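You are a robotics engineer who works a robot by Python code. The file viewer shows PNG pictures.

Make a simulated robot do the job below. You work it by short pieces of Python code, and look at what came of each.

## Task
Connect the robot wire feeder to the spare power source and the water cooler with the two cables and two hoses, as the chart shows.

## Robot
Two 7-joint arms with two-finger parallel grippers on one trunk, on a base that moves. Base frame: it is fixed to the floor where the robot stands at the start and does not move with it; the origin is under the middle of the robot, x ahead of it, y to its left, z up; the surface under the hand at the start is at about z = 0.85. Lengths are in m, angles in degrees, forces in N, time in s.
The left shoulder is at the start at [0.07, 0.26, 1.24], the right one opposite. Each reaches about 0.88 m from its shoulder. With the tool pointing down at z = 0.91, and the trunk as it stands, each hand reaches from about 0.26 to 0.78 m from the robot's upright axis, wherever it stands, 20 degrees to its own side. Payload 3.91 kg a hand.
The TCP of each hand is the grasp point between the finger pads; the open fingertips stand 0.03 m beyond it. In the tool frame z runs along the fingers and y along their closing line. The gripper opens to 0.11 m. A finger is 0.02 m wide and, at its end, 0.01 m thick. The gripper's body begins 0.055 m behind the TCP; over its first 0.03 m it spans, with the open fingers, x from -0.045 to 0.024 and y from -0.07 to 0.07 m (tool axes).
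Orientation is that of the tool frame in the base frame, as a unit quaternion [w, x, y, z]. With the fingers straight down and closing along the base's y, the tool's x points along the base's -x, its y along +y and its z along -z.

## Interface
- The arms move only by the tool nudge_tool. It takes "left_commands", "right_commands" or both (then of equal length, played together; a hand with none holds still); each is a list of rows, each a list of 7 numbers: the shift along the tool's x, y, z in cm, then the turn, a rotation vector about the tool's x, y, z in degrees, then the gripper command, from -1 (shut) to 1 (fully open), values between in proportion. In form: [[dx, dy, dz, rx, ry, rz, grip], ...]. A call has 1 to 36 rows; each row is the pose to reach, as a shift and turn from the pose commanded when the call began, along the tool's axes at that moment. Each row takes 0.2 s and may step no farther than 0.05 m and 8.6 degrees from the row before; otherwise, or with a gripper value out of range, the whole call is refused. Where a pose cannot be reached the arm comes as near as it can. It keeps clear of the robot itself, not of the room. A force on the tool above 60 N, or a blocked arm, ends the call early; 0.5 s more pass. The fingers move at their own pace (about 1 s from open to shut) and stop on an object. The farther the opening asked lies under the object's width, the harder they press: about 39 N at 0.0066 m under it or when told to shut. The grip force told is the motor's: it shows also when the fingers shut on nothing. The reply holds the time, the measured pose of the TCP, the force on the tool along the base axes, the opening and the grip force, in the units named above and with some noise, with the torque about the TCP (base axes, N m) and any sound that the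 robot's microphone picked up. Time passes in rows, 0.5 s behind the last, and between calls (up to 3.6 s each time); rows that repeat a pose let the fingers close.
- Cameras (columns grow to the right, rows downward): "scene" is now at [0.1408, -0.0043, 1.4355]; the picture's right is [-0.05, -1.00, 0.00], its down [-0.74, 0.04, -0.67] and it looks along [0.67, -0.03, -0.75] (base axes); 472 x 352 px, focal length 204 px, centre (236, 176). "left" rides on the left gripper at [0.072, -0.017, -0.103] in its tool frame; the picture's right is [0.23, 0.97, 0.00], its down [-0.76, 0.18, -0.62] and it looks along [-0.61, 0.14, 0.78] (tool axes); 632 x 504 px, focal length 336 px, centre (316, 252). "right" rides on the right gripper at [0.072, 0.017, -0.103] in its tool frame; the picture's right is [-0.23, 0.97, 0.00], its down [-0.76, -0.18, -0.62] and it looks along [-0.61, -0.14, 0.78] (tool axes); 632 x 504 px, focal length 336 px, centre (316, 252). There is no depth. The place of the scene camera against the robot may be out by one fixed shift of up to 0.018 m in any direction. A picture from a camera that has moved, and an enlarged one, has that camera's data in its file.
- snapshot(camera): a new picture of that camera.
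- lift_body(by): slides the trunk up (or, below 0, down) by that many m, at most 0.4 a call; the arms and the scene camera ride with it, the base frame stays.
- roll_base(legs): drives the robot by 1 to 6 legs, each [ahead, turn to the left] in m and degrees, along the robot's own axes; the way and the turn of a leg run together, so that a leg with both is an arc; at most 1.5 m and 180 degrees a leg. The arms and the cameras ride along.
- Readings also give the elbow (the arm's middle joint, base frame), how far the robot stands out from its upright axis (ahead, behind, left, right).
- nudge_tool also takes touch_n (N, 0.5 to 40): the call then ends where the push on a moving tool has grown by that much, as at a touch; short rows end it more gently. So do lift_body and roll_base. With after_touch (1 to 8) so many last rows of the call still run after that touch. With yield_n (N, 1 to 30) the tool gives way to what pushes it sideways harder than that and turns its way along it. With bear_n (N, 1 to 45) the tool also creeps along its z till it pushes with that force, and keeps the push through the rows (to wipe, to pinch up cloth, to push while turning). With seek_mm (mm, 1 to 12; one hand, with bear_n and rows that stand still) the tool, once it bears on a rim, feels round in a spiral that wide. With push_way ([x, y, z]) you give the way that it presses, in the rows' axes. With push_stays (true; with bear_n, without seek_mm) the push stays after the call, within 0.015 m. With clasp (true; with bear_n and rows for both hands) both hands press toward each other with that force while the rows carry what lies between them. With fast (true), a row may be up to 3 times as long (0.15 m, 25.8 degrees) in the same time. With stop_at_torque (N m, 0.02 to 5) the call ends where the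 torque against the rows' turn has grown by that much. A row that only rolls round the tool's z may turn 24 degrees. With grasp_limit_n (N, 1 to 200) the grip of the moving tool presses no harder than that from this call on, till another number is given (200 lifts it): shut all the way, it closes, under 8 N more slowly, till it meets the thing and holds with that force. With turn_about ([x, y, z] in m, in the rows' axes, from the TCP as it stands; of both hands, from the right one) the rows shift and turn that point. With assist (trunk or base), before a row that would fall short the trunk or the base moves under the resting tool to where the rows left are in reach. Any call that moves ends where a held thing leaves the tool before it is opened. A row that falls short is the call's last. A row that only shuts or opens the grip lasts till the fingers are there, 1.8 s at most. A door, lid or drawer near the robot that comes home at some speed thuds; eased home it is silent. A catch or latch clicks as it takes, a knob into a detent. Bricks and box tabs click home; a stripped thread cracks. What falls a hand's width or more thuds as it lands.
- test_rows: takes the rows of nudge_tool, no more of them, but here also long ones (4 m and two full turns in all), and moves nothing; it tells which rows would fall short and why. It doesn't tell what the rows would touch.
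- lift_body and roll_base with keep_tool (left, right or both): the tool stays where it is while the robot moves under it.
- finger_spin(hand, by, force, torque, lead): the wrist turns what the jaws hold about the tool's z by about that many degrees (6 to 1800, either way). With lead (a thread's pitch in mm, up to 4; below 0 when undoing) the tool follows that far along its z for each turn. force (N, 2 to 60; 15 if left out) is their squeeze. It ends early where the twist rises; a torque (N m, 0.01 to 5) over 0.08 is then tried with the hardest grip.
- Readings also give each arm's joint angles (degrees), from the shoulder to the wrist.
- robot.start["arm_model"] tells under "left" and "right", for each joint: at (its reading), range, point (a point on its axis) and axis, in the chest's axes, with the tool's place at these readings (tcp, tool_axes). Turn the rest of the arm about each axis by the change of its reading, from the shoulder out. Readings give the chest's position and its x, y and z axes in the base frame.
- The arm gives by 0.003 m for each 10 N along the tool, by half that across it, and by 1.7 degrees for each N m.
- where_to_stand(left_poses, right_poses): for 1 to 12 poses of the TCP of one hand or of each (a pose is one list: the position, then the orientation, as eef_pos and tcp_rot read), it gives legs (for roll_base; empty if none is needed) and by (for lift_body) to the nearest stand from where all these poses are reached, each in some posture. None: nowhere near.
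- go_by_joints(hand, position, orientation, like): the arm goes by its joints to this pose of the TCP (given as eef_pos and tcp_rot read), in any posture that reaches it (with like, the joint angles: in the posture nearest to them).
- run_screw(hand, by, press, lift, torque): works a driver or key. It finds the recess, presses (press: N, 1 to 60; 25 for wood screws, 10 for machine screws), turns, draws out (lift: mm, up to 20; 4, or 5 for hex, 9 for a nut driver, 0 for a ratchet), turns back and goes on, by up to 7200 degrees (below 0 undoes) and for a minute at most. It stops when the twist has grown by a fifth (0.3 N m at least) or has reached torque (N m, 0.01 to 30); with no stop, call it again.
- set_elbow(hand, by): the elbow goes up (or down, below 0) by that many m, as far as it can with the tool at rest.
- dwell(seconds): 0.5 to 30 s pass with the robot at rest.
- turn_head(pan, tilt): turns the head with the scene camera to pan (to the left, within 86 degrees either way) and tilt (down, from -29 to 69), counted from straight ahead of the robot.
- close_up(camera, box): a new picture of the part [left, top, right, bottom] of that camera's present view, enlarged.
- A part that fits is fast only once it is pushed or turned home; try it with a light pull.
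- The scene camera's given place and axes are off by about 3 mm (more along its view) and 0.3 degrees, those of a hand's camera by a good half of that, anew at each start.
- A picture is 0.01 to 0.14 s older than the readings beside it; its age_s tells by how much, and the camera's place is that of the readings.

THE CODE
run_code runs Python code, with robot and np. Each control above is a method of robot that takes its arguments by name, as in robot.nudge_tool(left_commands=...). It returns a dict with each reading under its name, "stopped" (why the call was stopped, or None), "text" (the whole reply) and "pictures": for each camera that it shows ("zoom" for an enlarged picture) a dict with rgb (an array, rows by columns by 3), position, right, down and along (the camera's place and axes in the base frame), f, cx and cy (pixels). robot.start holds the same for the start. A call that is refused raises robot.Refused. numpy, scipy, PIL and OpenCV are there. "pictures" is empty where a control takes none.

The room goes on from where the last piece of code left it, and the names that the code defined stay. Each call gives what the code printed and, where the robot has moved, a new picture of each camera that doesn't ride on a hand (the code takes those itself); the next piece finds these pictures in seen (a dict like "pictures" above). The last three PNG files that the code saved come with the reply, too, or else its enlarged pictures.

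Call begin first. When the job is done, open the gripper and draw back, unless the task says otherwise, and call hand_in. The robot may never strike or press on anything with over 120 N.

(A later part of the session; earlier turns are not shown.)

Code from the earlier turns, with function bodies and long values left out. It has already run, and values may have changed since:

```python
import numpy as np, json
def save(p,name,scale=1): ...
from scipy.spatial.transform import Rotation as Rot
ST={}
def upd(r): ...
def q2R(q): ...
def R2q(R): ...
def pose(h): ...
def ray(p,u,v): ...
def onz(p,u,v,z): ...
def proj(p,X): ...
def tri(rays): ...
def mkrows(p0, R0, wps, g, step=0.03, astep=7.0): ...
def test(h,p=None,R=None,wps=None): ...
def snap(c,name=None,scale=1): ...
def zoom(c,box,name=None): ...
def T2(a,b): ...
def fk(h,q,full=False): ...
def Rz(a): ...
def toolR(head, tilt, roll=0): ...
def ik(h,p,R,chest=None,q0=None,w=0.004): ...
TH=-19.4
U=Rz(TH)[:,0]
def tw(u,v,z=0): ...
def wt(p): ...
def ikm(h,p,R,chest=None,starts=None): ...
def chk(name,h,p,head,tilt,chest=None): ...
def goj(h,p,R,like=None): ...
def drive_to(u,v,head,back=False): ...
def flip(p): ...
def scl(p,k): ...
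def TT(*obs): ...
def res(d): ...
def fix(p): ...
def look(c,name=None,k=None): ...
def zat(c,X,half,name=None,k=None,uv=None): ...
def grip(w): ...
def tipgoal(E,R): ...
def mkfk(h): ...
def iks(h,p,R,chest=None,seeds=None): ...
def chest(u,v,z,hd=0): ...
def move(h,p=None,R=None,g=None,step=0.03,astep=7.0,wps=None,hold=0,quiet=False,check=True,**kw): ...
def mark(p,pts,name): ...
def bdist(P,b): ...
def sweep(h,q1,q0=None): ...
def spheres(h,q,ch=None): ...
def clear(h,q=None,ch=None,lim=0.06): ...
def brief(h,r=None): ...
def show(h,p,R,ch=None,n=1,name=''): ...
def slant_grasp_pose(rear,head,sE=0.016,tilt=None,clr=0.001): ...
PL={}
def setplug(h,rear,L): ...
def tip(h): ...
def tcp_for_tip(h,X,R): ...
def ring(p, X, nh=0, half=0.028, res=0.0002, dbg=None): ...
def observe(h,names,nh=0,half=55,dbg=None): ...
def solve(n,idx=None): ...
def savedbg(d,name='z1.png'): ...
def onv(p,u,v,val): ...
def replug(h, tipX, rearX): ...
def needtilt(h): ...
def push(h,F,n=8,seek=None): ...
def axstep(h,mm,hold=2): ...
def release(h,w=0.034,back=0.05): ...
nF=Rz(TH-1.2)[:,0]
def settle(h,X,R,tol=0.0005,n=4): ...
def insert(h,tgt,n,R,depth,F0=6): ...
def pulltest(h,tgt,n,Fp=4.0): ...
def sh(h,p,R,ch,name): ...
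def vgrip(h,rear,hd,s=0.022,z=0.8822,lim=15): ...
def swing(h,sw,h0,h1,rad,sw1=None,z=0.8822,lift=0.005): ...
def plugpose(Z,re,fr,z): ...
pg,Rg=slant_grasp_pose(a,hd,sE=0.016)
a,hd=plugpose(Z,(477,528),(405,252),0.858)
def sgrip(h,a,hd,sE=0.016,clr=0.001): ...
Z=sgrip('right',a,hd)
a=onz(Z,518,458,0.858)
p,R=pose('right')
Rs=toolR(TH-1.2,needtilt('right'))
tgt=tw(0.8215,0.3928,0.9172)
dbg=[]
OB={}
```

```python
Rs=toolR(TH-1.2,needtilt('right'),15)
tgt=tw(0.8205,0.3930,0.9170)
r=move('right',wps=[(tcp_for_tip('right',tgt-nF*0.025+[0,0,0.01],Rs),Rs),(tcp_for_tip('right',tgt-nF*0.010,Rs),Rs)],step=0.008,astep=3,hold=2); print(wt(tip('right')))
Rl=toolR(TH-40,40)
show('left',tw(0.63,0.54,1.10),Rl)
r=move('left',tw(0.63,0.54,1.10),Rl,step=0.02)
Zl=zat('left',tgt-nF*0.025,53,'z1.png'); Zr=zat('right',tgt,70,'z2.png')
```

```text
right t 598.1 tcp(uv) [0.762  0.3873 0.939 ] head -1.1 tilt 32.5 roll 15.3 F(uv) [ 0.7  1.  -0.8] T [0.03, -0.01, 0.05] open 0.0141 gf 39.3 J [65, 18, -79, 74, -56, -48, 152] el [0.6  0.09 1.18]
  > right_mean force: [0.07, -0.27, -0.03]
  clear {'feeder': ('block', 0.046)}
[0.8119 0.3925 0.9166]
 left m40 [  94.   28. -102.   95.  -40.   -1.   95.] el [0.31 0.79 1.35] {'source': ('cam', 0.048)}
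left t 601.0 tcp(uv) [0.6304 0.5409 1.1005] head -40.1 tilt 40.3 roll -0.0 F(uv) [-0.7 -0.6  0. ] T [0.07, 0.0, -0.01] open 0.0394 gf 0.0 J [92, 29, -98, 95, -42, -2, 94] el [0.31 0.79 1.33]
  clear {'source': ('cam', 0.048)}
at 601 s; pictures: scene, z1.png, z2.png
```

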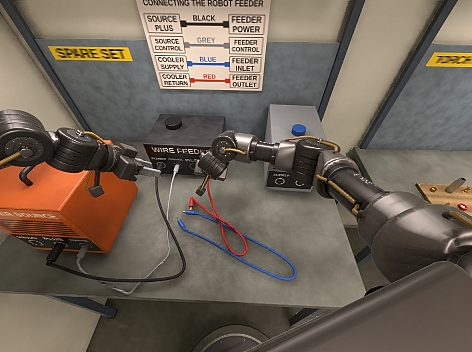

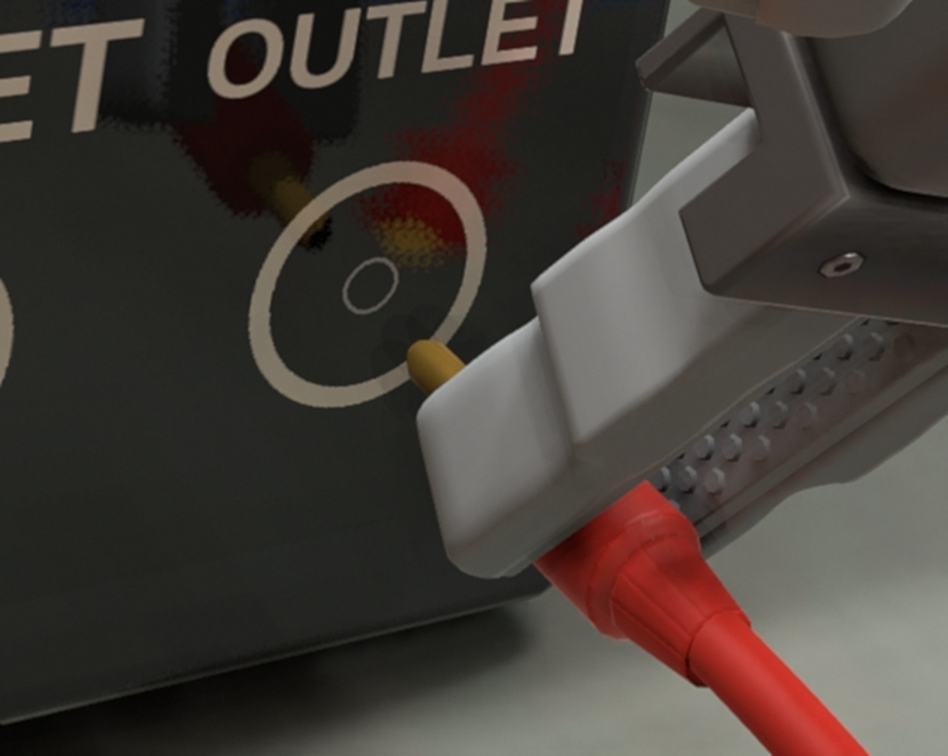

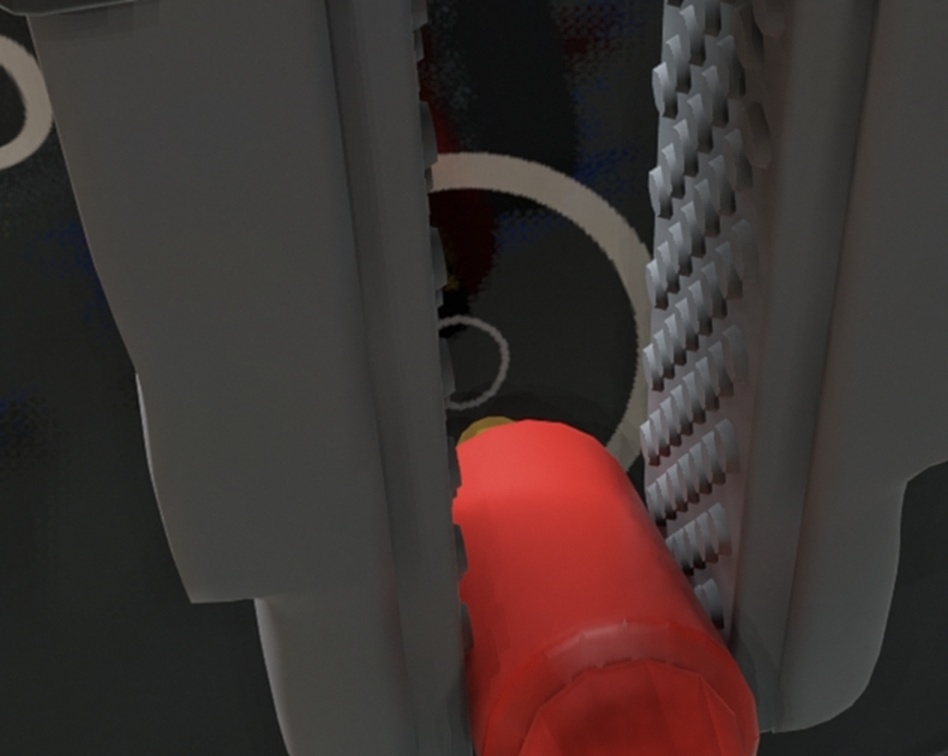

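```python
vv=wt(tip('right'))[1]
t_=onv(Zl,424,358,vv);sw_=onv(Zl,720,647,vv+0.0012);m_=onv(Zl,316,236,vv-0.0004);sx=onv(Zl,370,286,0.3930)
print('tip',wt(t_),'mirror',wt(m_),'sw',wt(sw_),'sock',wt(sx),'model tip',wt(tip('right')))
d=wt(t_-sw_); print('pitch',np.degrees(np.arctan2(d[2],d[0])),np.linalg.norm(d))
# own camera: socket centre and pin tip
def onu(p,u,v,val):
    o,d=ray(p,u,v); return o+d*(val-o@U)/(d@U)
print('own: sock',wt(onu(Zr,462,362,0.8200)),'tip',wt(onu(Zr,494,450,0.8105)))
```

```text
tip [0.8099 0.3916 0.9107] mirror [0.8398 0.3912 0.9108] sw [0.7448 0.3928 0.9157] sock [0.8226 0.393  0.9138] model tip [0.8087 0.3916 0.9167]
pitch -4.407017604426834 0.06527329835968232
own: sock [0.82   0.3933 0.9191] tip [0.8105 0.3939 0.915 ]
at 601 s; pictures: none, as the robot has not moved
```

```python
def repitch(h,dp):
    # plug turned by dp (nose up +) about the grip centre
    c=PL[h]['rear']+PL[h]['ax']*0.011; Q=Rot.from_euler('y',-dp,degrees=True).as_matrix()
    p,R=pose(h); a0=(R@PL[h]['ax'])[2]; 
    if ((R@Q@PL[h]['ax'])[2]-a0)*dp<0: Q=Q.T
    PL[h]=dict(rear=c+Q@(PL[h]['rear']-c),ax=Q@PL[h]['ax'],tip=c+Q@(PL[h]['tip']-c)); print(PL[h],needtilt(h))
repitch('right',-4.0); print(wt(tip('right')))
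tgt=tw(0.8225,0.3930,0.9168)
Rs=toolR(TH-1.2,needtilt('right'),15)
settle('right',tgt-nF*0.005,Rs,tol=0.001,n=3)
Zl=zat('left',tgt-nF*0.02,53,'z1.png'); Zr=zat('right',tgt,55,'z2.png')
```

```text
{'rear': array([0.0119, 0.    , 0.019 ]), 'ax': array([-0.813 , -0.    ,  0.5822]), 'tip': array([-0.0287, -0.    ,  0.0481])} 35.60812512597818
[0.8086 0.3923 0.9141]
settled 2 [ 0.6 -0.3 -0. ]
at 605 s; pictures: scene, z1.png, z2.png
```

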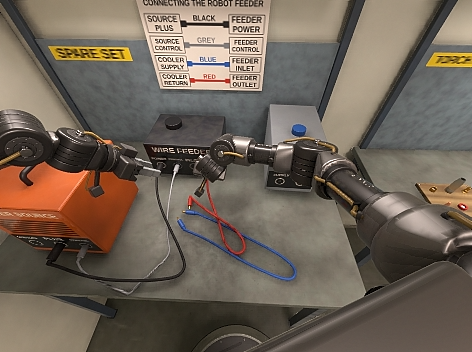

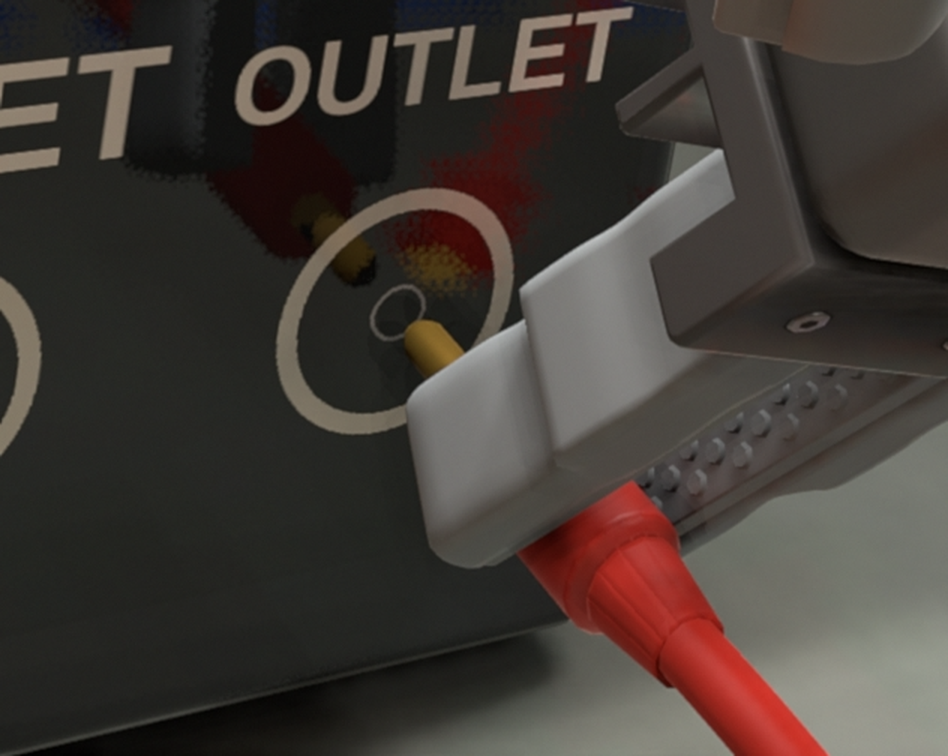

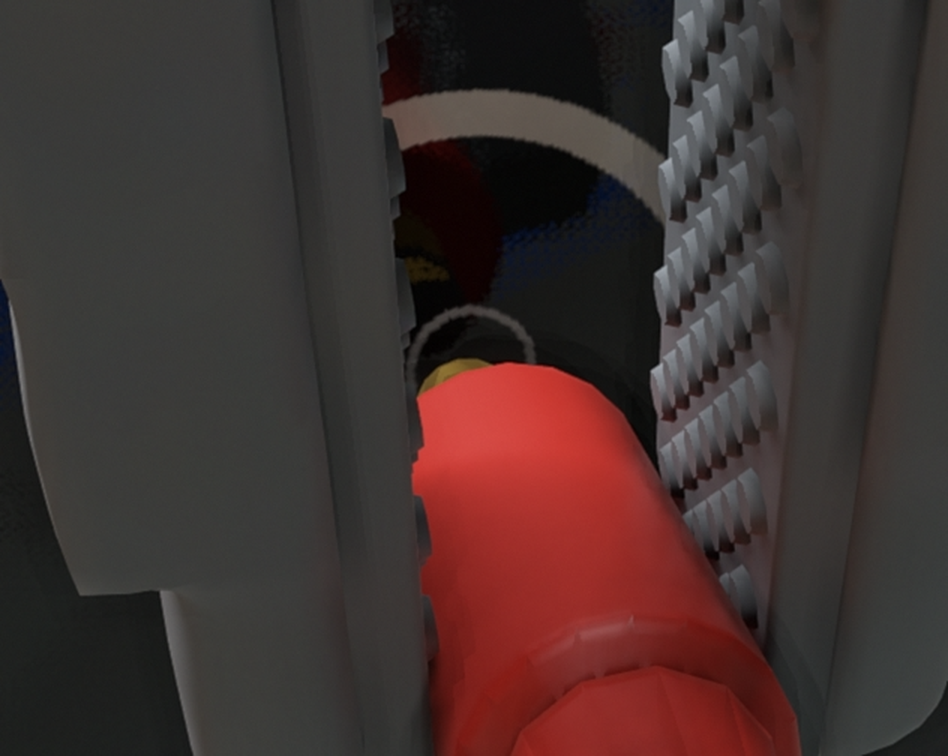

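```python
tgt=tw(0.8235,0.3918,0.9157)
settle('right',tgt-nF*0.004,Rs,tol=0.0008,n=3)
r=insert('right',tgt,nF,Rs,0.016)
Zl=zat('left',tgt-nF*0.02,53,'z1.png'); Zr=zat('right',tgt,55,'z2.png')
```

```text
settled 2 [-0.7 -0.1  0.6]
right t 609.9 tcp(uv) [0.7737 0.3881 0.9384] head -1.4 tilt 36.5 roll 15.3 F(uv) [ 0.2  0.2 -0.4] T [-0.02, -0.01, 0.01] open 0.0141 gf 38.6 J [65, 18, -80, 74, -52, -51, 150] el [0.59 0.08 1.18]
  STOPPED: stopped in row 10 (right hand): the force on the tool changed by as much as was asked; the commanded pose now lies on the row's line, as far along as the tool got
  clear {'feeder': ('block', 0.04)}
tip-tgt [1.6 1.  1. ]
at 610 s; pictures: scene, z1.png, z2.png
```

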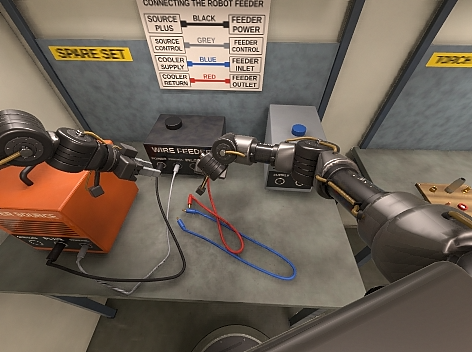

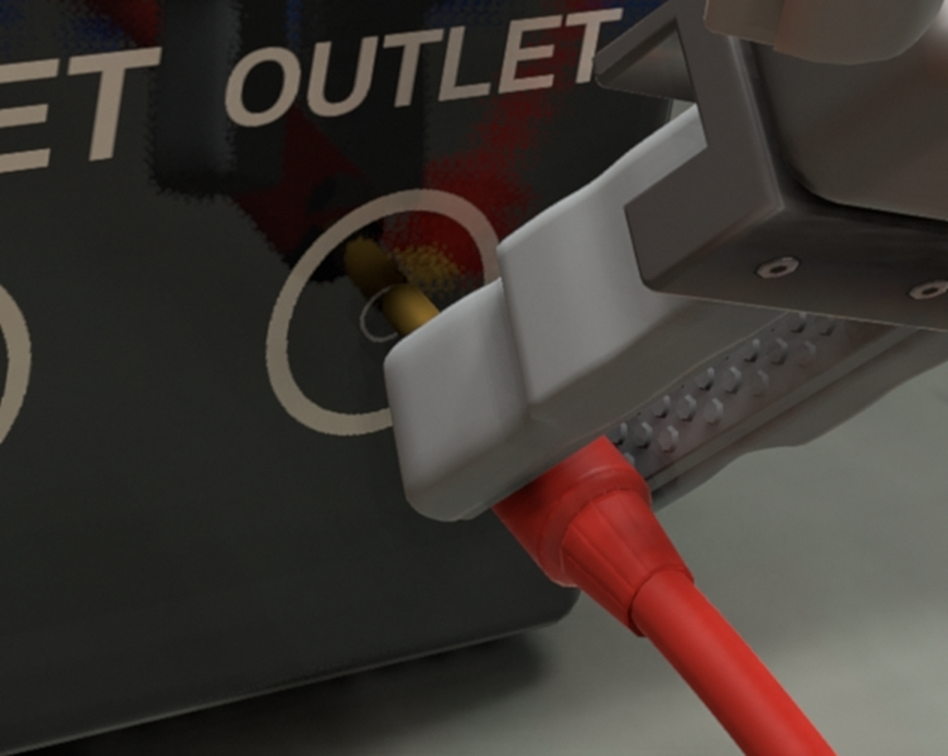

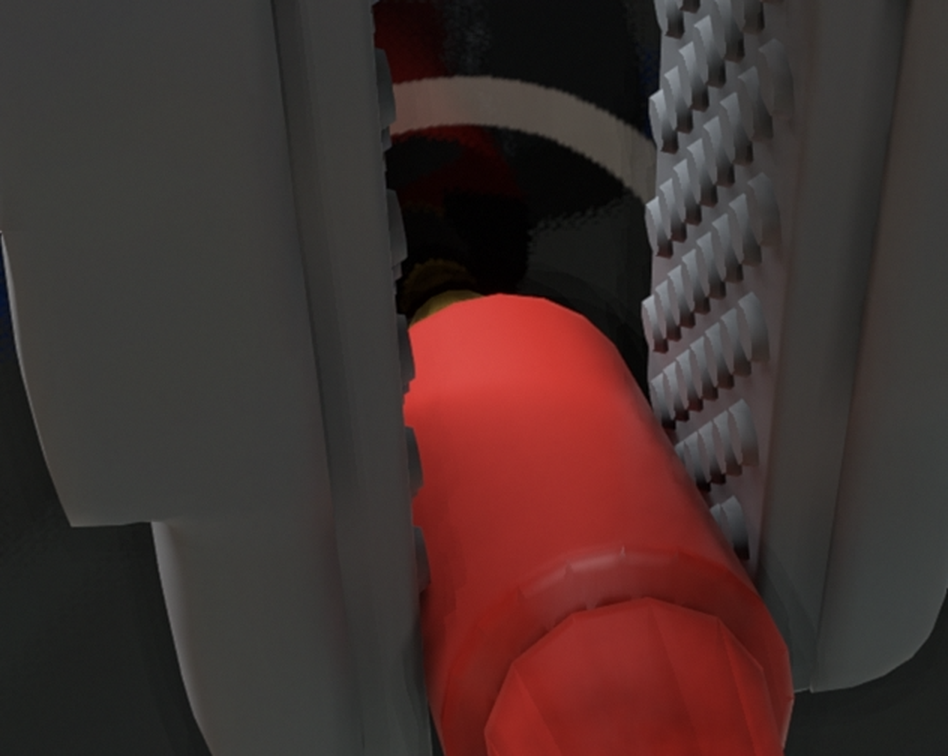

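```python
cur=wt(tip('right')); print(cur)
tgt=tw(0.8245,cur[1]+0.0005,cur[2]-0.0018)
settle('right',tgt-nF*0.003,Rs,tol=0.0007,n=4)
r=insert('right',tgt,nF,Rs,0.016)
Zl=zat('left',tgt-nF*0.02,53,'z1.png'); Zr=zat('right',tgt,55,'z2.png')
```

```text
[0.8251 0.3928 0.9167]
settled 3 [-0.3 -0.6  0. ]
right t 616.5 tcp(uv) [0.78   0.3876 0.9367] head -1.4 tilt 37.0 roll 14.8 F(uv) [ 3.3 -0.7  1.9] T [-0.06, -0.18, 0.0] open 0.0141 gf 39.0 J [65, 18, -80, 72, -50, -51, 148] el [0.59 0.08 1.18]
  STOPPED: stopped in row 13 (right hand): the force on the tool changed by as much as was asked; the commanded pose now lies on the row's line, as far along as the tool got
  clear {'feeder': ('block', 0.033)}
tip-tgt [ 7.2 -1.3  0.5]
at 617 s; pictures: scene, z1.png, z2.png
```

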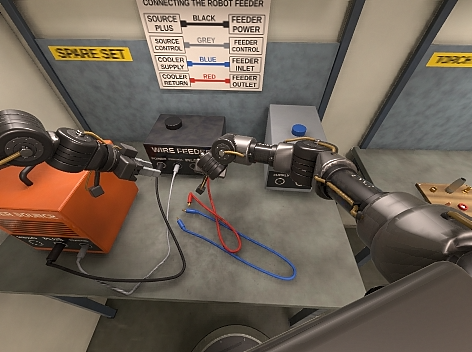

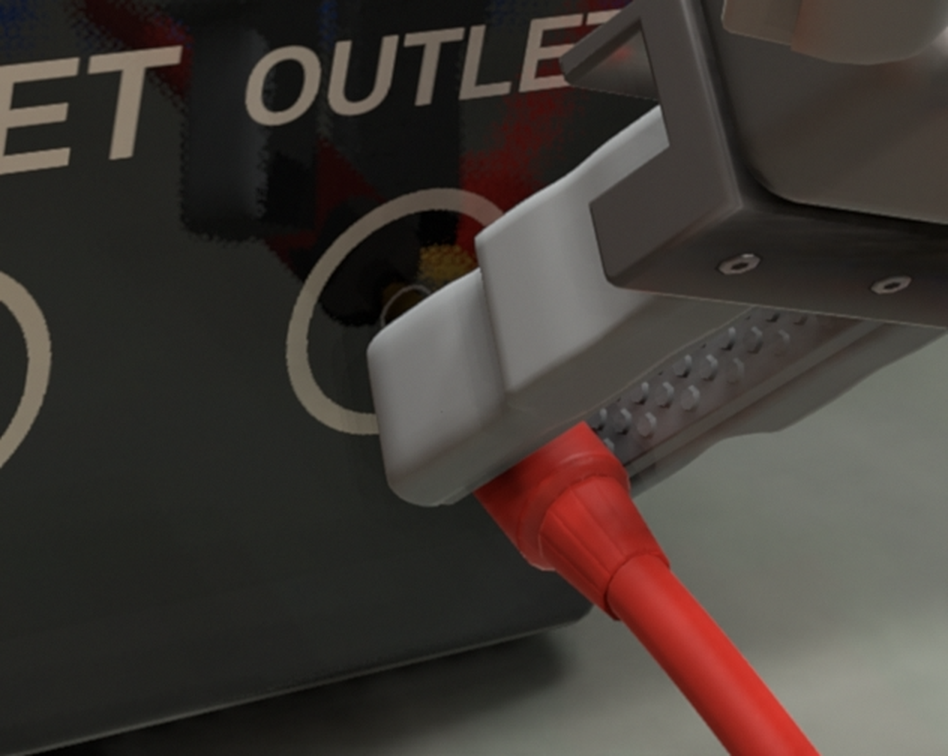

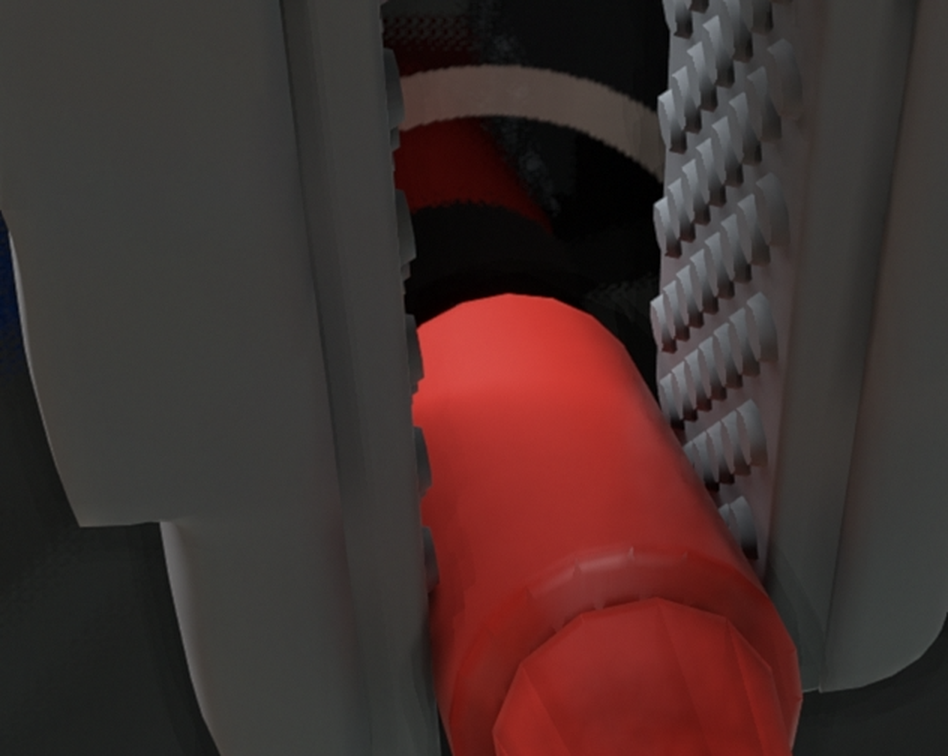

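```python
r=push('right',22,n=10); print(np.round(wt(tip('right')-tgt)*1000,1))
Zl=zat('left',tgt-nF*0.02,53,'z1.png'); Zr=zat('right',tgt,55,'z2.png')
```

```text
right t 618.7 tcp(uv) [0.7893 0.388  0.9374] head -1.2 tilt 35.8 roll 14.4 F(uv) [-21.5  -5.5   2.9] T [-0.02, 0.31, -0.16] open 0.0141 gf 39.2 J [66, 17, -79, 68, -50, -48, 145] el [0.6  0.09 1.18]
  > right_mean force: [-14.03, 0.66, 2.64]
  > heard: snap
  clear {'feeder': ('block', 0.022)}
[16.  -0.7  0.2]
at 619 s; pictures: scene, z1.png, z2.png
```

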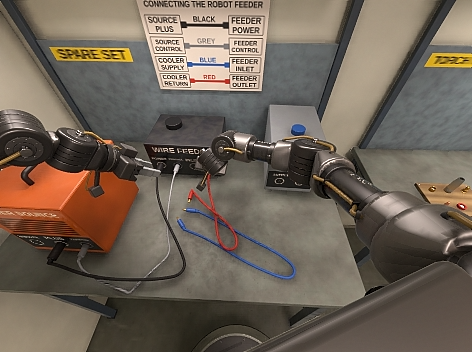

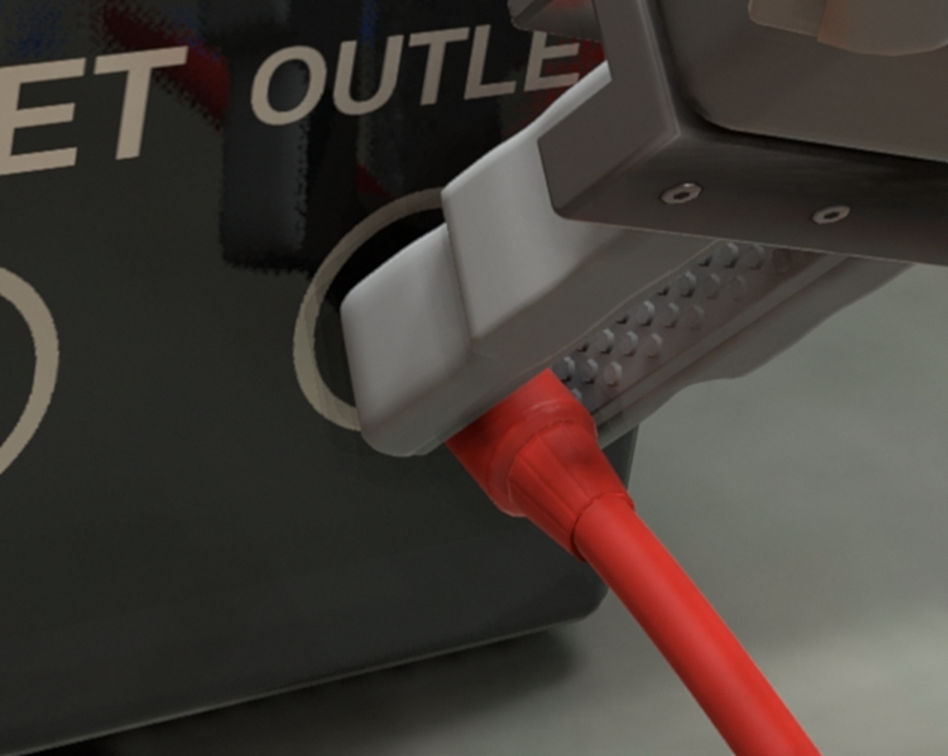

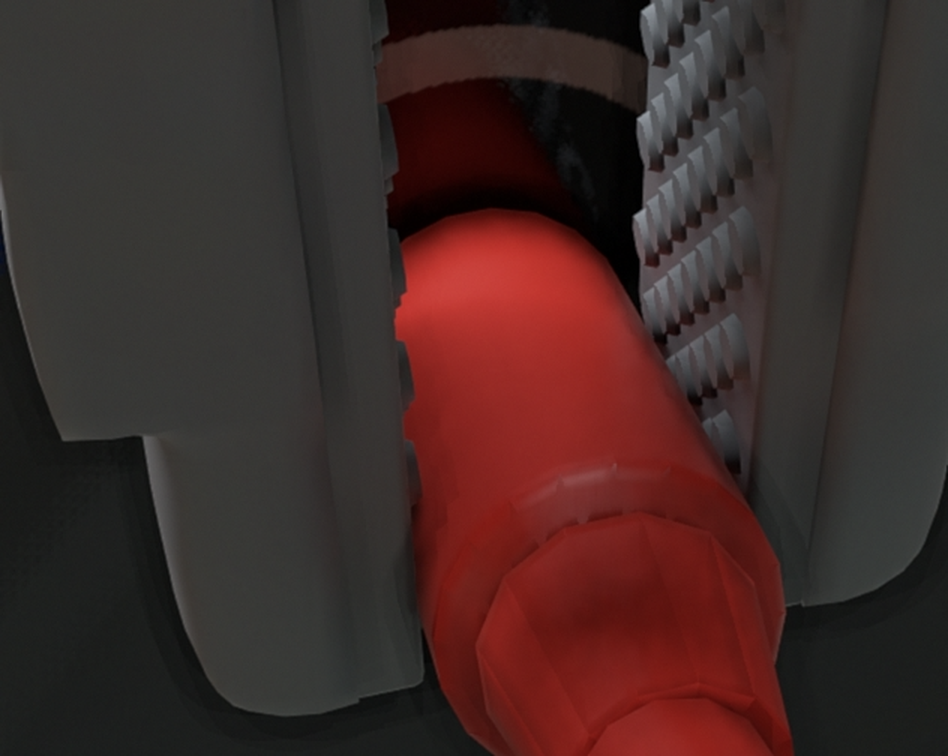

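```python
ok=pulltest('right',tgt,nF,4); print(ok)
if ok:
    r=release('right',w=0.030,back=0.07)
Zl=zat('left',tgt-nF*0.02,60,'z1.png')
r=move('right',tw(0.68,0.24,1.10),toolR(TH+30,35),step=0.025)
s=zat('scene',tw(0.64,0.38,0.87),70,'s.png'); L3=look('left','l.png')
```

```text
pull -15.6 F [-15.7  -4.3   2.5] depth 16.0 []
  pull -8.4 F [-8.4 -3.9  2.4] depth 15.9 []
  pull -0.3 F [-0.4 -3.3  2.4] depth 15.7 []
  pull 4.2 F [ 4.2 -2.2  2.8] depth 15.7 []
  relaxed 0.6
True
right t 624.0 tcp(uv) [0.7886 0.3879 0.936 ] head -1.4 tilt 36.9 roll 14.6 F(uv) [-0.2  0.2  0.1] T [0.01, 0.03, -0.01] open 0.0301 gf 0.1 J [65, 17, -79, 70, -49, -50, 146] el [0.59 0.09 1.18]
  > right_mean force: [-0.12, -0.26, 0.21]
  clear {'feeder': ('block', 0.022)}
right t 627.3 tcp(uv) [0.7481 0.3741 0.9918] head -0.9 tilt 36.9 roll 14.7 F(uv) [ 0.2  0.1 -0.5] T [-0.03, -0.02, 0.01] open 0.0301 gf 0.1 J [63, 19, -67, 84, -72, -59, 160] el [0.6  0.07 1.18]
right t 629.4 tcp(uv) [0.6801 0.2402 1.0994] head 29.9 tilt 35.1 roll 0.4 F(uv) [-1.   0.2  0. ] T [0.03, -0.01, 0.0] open 0.0301 gf 0.1 J [90, 42, -90, 124, -80, -33, 162] el [ 0.62 -0.06  1.33]
at 629 s; pictures: scene, z1.png, s.png, l.png
```

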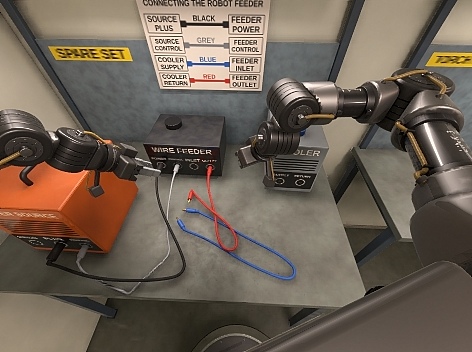

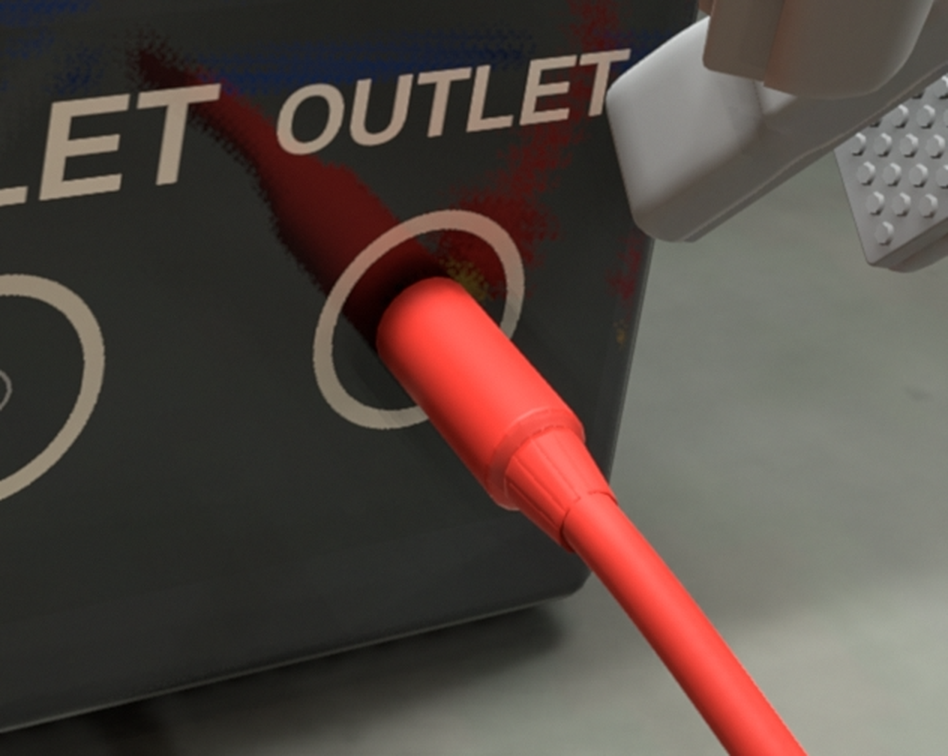

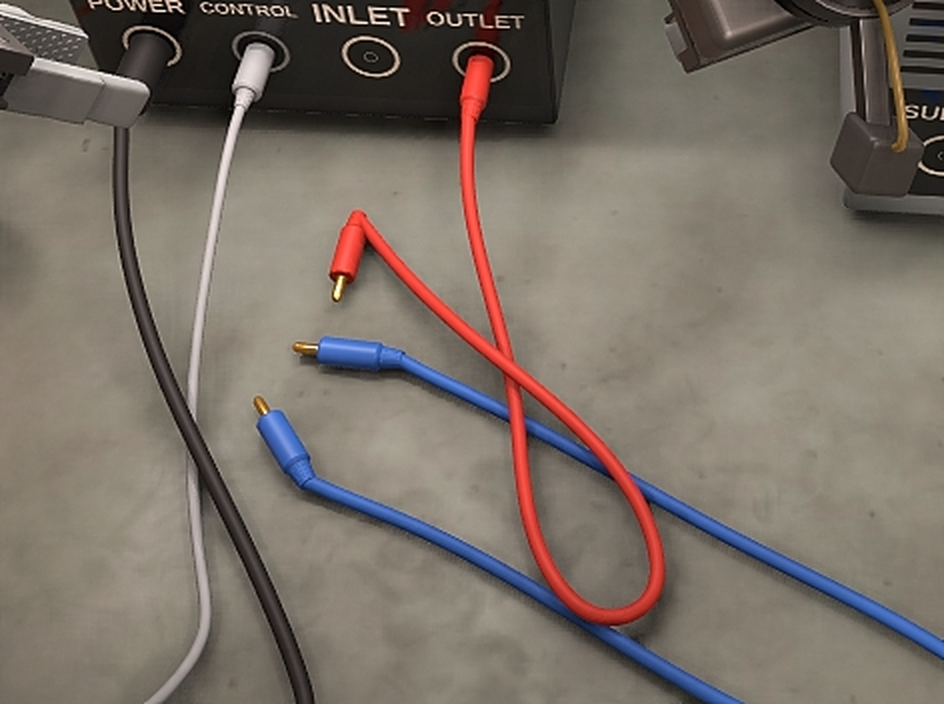

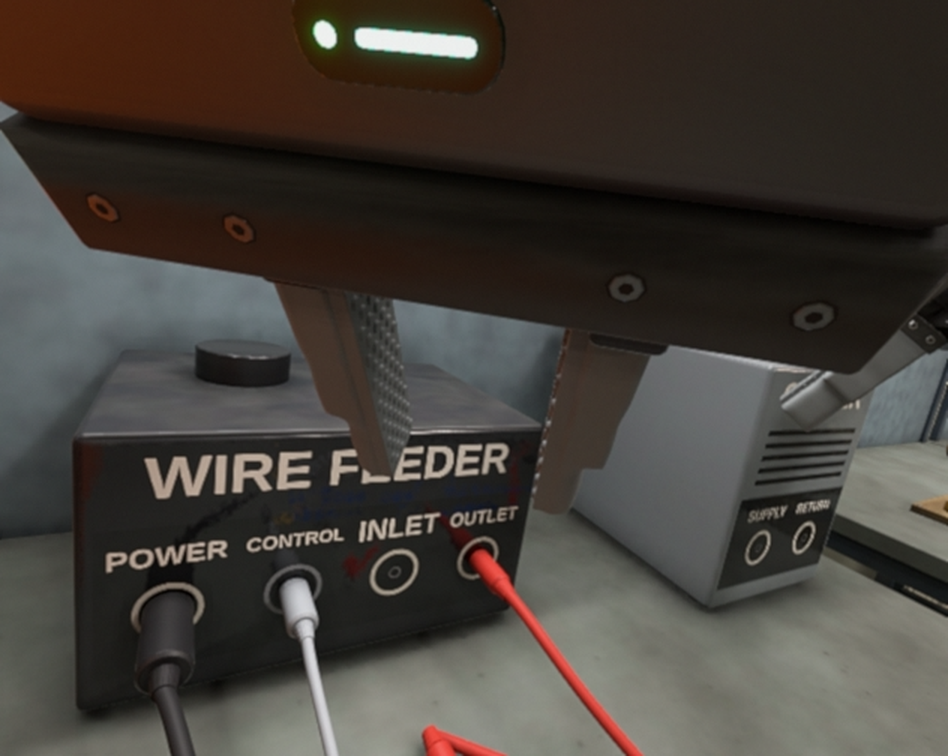

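```python
r=move('left',tw(0.50,0.58,1.20),toolR(TH-25,50),step=0.025)
for z in(0.858,0.875): print([np.round(wt(onz(s,*uv,z)),3) for uv in((358,217),(400,264),(440,306),(337,298),(470,250))])
c=onz(s,405,269,0.868); d=wt(onz(s,370,230,0.865)-onz(s,440,306,0.872)); hd=np.degrees(np.arctan2(d[1],d[0])); print(wt(c),hd)
Rg=toolR(TH+hd,18); E=c.copy();E[2]=0.92
r=move('right',wps=[(tipgoal(E,Rg)+[0,0,0.08],Rg),(tipgoal(E,Rg),Rg)],g=grip(0.024),step=0.02)
R2=look('right',None); mark(R2,[onz(s,405,269,z) for z in(0.855,0.865,0.875,0.885)],'r.png')
```

```text
left t 631.9 tcp(uv) [0.4993 0.5827 1.2006] head -25.3 tilt 49.9 roll -0.2 F(uv) [ 0.1  0.4 -0.7] T [0.0, 0.03, 0.0] open 0.0394 gf 0.1 J [102, 51, -93, 132, -48, -18, 121] el [0.19 0.87 1.38]
[array([0.741, 0.465, 0.858]), array([0.707, 0.433, 0.858]), array([0.678, 0.405, 0.858]), array([0.681, 0.466, 0.858]), array([0.719, 0.393, 0.858])]
[array([0.728, 0.46 , 0.875]), array([0.695, 0.429, 0.875]), array([0.667, 0.401, 0.875]), array([0.669, 0.461, 0.875]), array([0.707, 0.39 , 0.875])]
[0.6963 0.4273 0.868 ] 42.00997994297372
right t 635.2 tcp(uv) [0.6872 0.4186 0.9482] head 42.4 tilt 18.0 roll -0.1 F(uv) [-0.6  0.2  0. ] T [-0.01, -0.02, -0.02] open 0.0243 gf 0.1 J [82, 11, -101, 75, -63, -17, 132] el [0.61 0.14 1.26]
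at 635 s; pictures: scene, r.png
```

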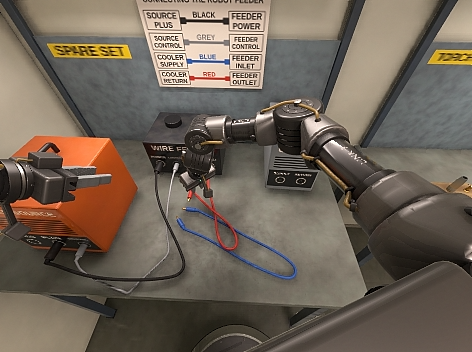

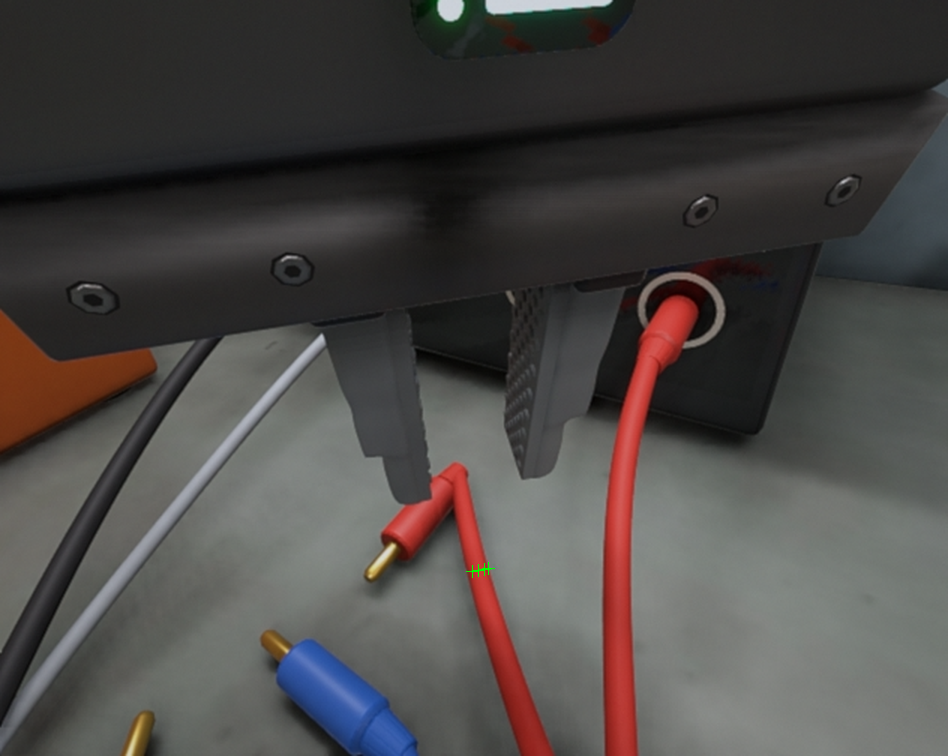

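```python
E=c.copy();E[2]=0.856
r=move('right',tipgoal(E,Rg),Rg,step=0.006,touch_n=3)
r=move('right',g=-1,grasp_limit_n=20,hold=2)
p,R=pose('right')
r=move('right',p+tw(-0.02,-0.01,0.10),R,step=0.012)
R2=look('right','r.png')
```

```text
right t 638.1 tcp(uv) [0.6912 0.4241 0.8845] head 42.4 tilt 18.1 roll -0.3 F(uv) [-0.4  0.5 -0.3] T [0.03, -0.03, -0.02] open 0.0243 gf 0.1 J [76, 8, -103, 67, -56, -18, 126] el [0.6  0.15 1.22]
right t 639.9 tcp(uv) [0.6886 0.4238 0.8854] head 42.4 tilt 18.1 roll -0.3 F(uv) [0.2 0.7 0. ] T [0.0, 0.0, -0.03] open 0.0073 gf 31.9 J [76, 8, -103, 67, -56, -18, 126] el [0.6  0.15 1.22]
  > right_mean force: [0.14, -0.14, 0.18]
right t 642.2 tcp(uv) [0.6699 0.4126 0.9856] head 42.2 tilt 17.9 roll -0.1 F(uv) [ 0.1  0.4 -0.5] T [0.04, -0.03, -0.03] open 0.0073 gf 32.3 J [85, 13, -98, 83, -69, -18, 138] el [0.62 0.13 1.28]
at 643 s; pictures: scene, r.png
```

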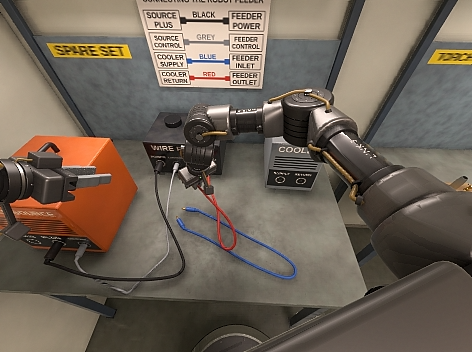

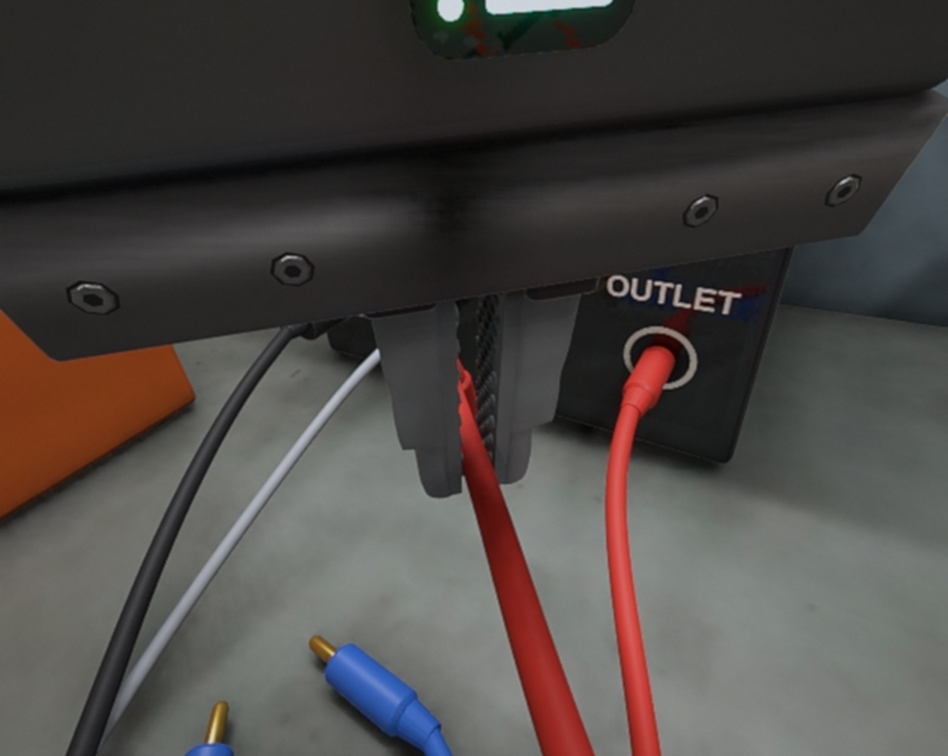

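```python
r=move('right',tw(0.635,0.36,1.0),toolR(TH+35,20),step=0.012)
r=upd(robot.roll_base(legs=[[0,-22.5],[-0.04,0]])); brief('right',r); brief('left'); print(ST['robot x, y, heading'])
r=upd(robot.turn_head(pan=-3,tilt=48))
r=move('right',tw(0.62,0.06,0.985),toolR(TH-5,20),step=0.012,astep=3)
s=look('scene','s.png');R2=look('right','r.png')
```

```text
right t 649.5 tcp(uv) [0.6343 0.3605 0.9983] head 35.3 tilt 20.0 roll 0.0 F(uv) [1.4 1.1 0.1] T [-0.01, -0.08, 0.0] open 0.0073 gf 31.8 J [88, 19, -100, 103, -73, -23, 159] el [0.62 0.09 1.3 ]
right t 652.5 tcp(uv) [0.5978 0.1397 0.9972] head 12.0 tilt 20.1 roll -0.1 F(uv) [0.9 0.2 0.5] T [-0.01, -0.06, -0.14] open 0.0073 gf 31.9 J [88, 19, -100, 103, -73, -23, 160] el [ 0.48 -0.11  1.29]
left t 652.5 tcp(uv) [0.5587 0.3972 1.1995] head -48.1 tilt 49.9 roll -0.2 F(uv) [-0.1  0.2  0.6] T [-0.04, 0.04, 0.01] open 0.0394 gf 0.0 J [103, 50, -92, 132, -49, -17, 122] el [0.38 0.78 1.37]
[0.1277, 0.2209, -19.7]
right t 656.7 tcp(uv) [0.6196 0.0599 0.9858] head -4.9 tilt 20.0 roll 0.2 F(uv) [-0.3 -0.9 -1.5] T [0.0, -0.06, -0.08] open 0.0073 gf 31.5 J [87, 26, -100, 100, -75, -24, 166] el [ 0.46 -0.15  1.29]
at 658 s; pictures: scene, s.png, r.png
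```

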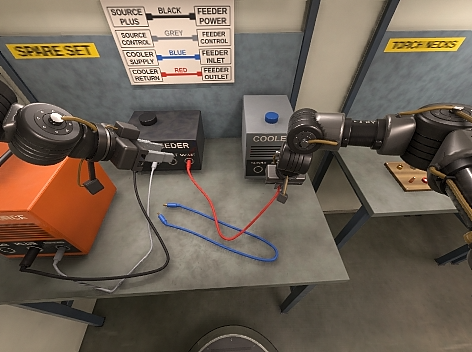

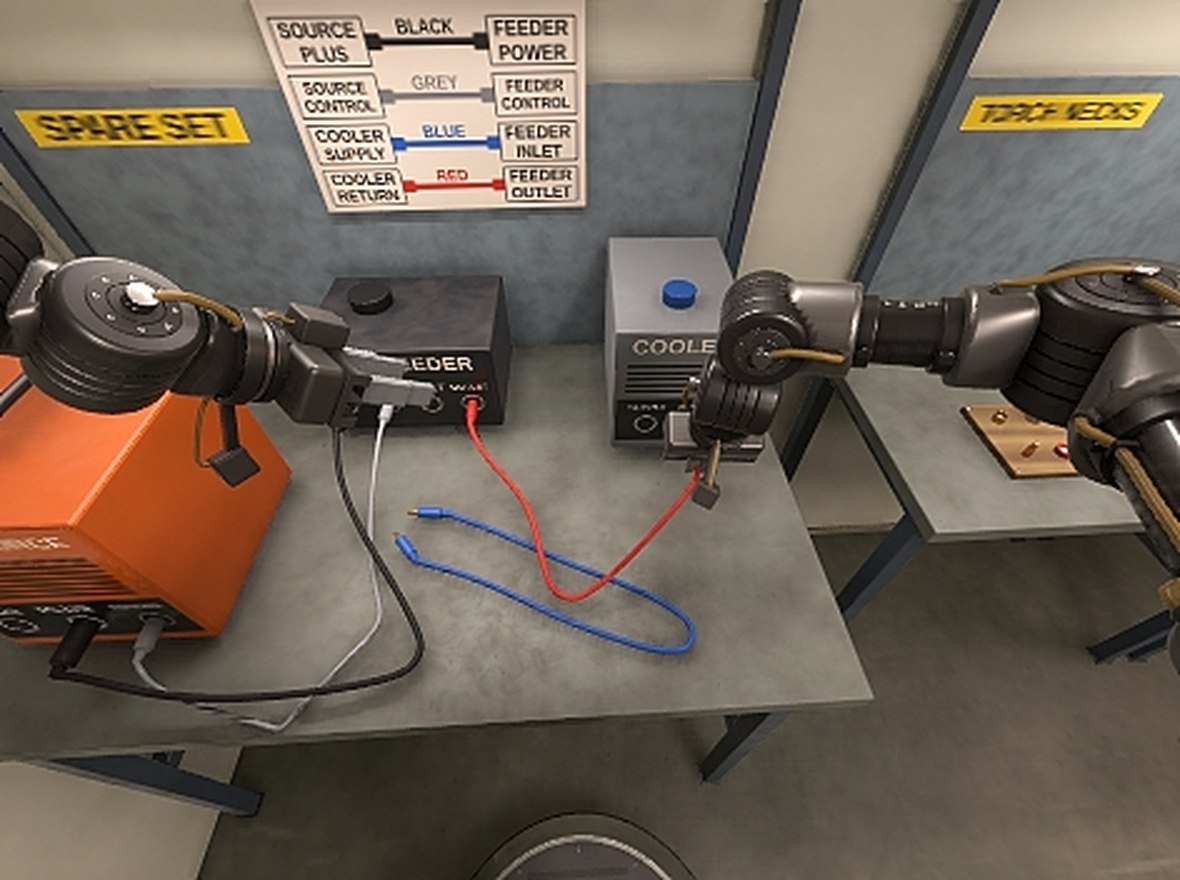

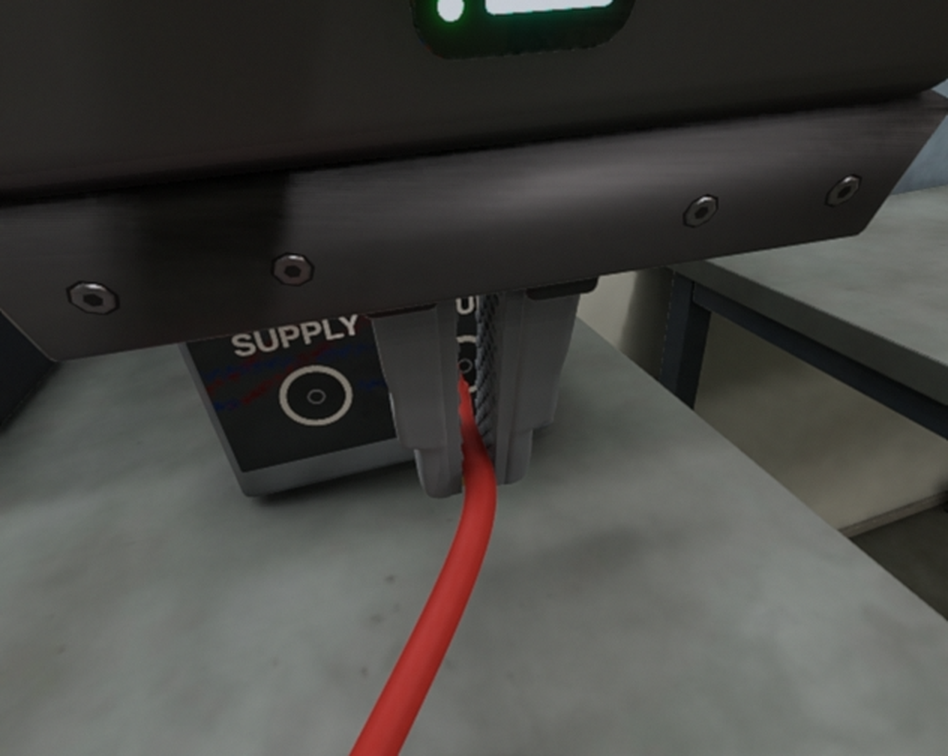

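```python
print(wt(pose('right')[0]), wt(pose('left')[0]))
ps=look('scene','s.png'); pl=look('left','l.png'); pr=look('right','r.png')
```

```text
[0.6196 0.0599 0.9858] [0.5562 0.3967 1.1994]
at 662 s; pictures: s.png, l.png, r.png
```

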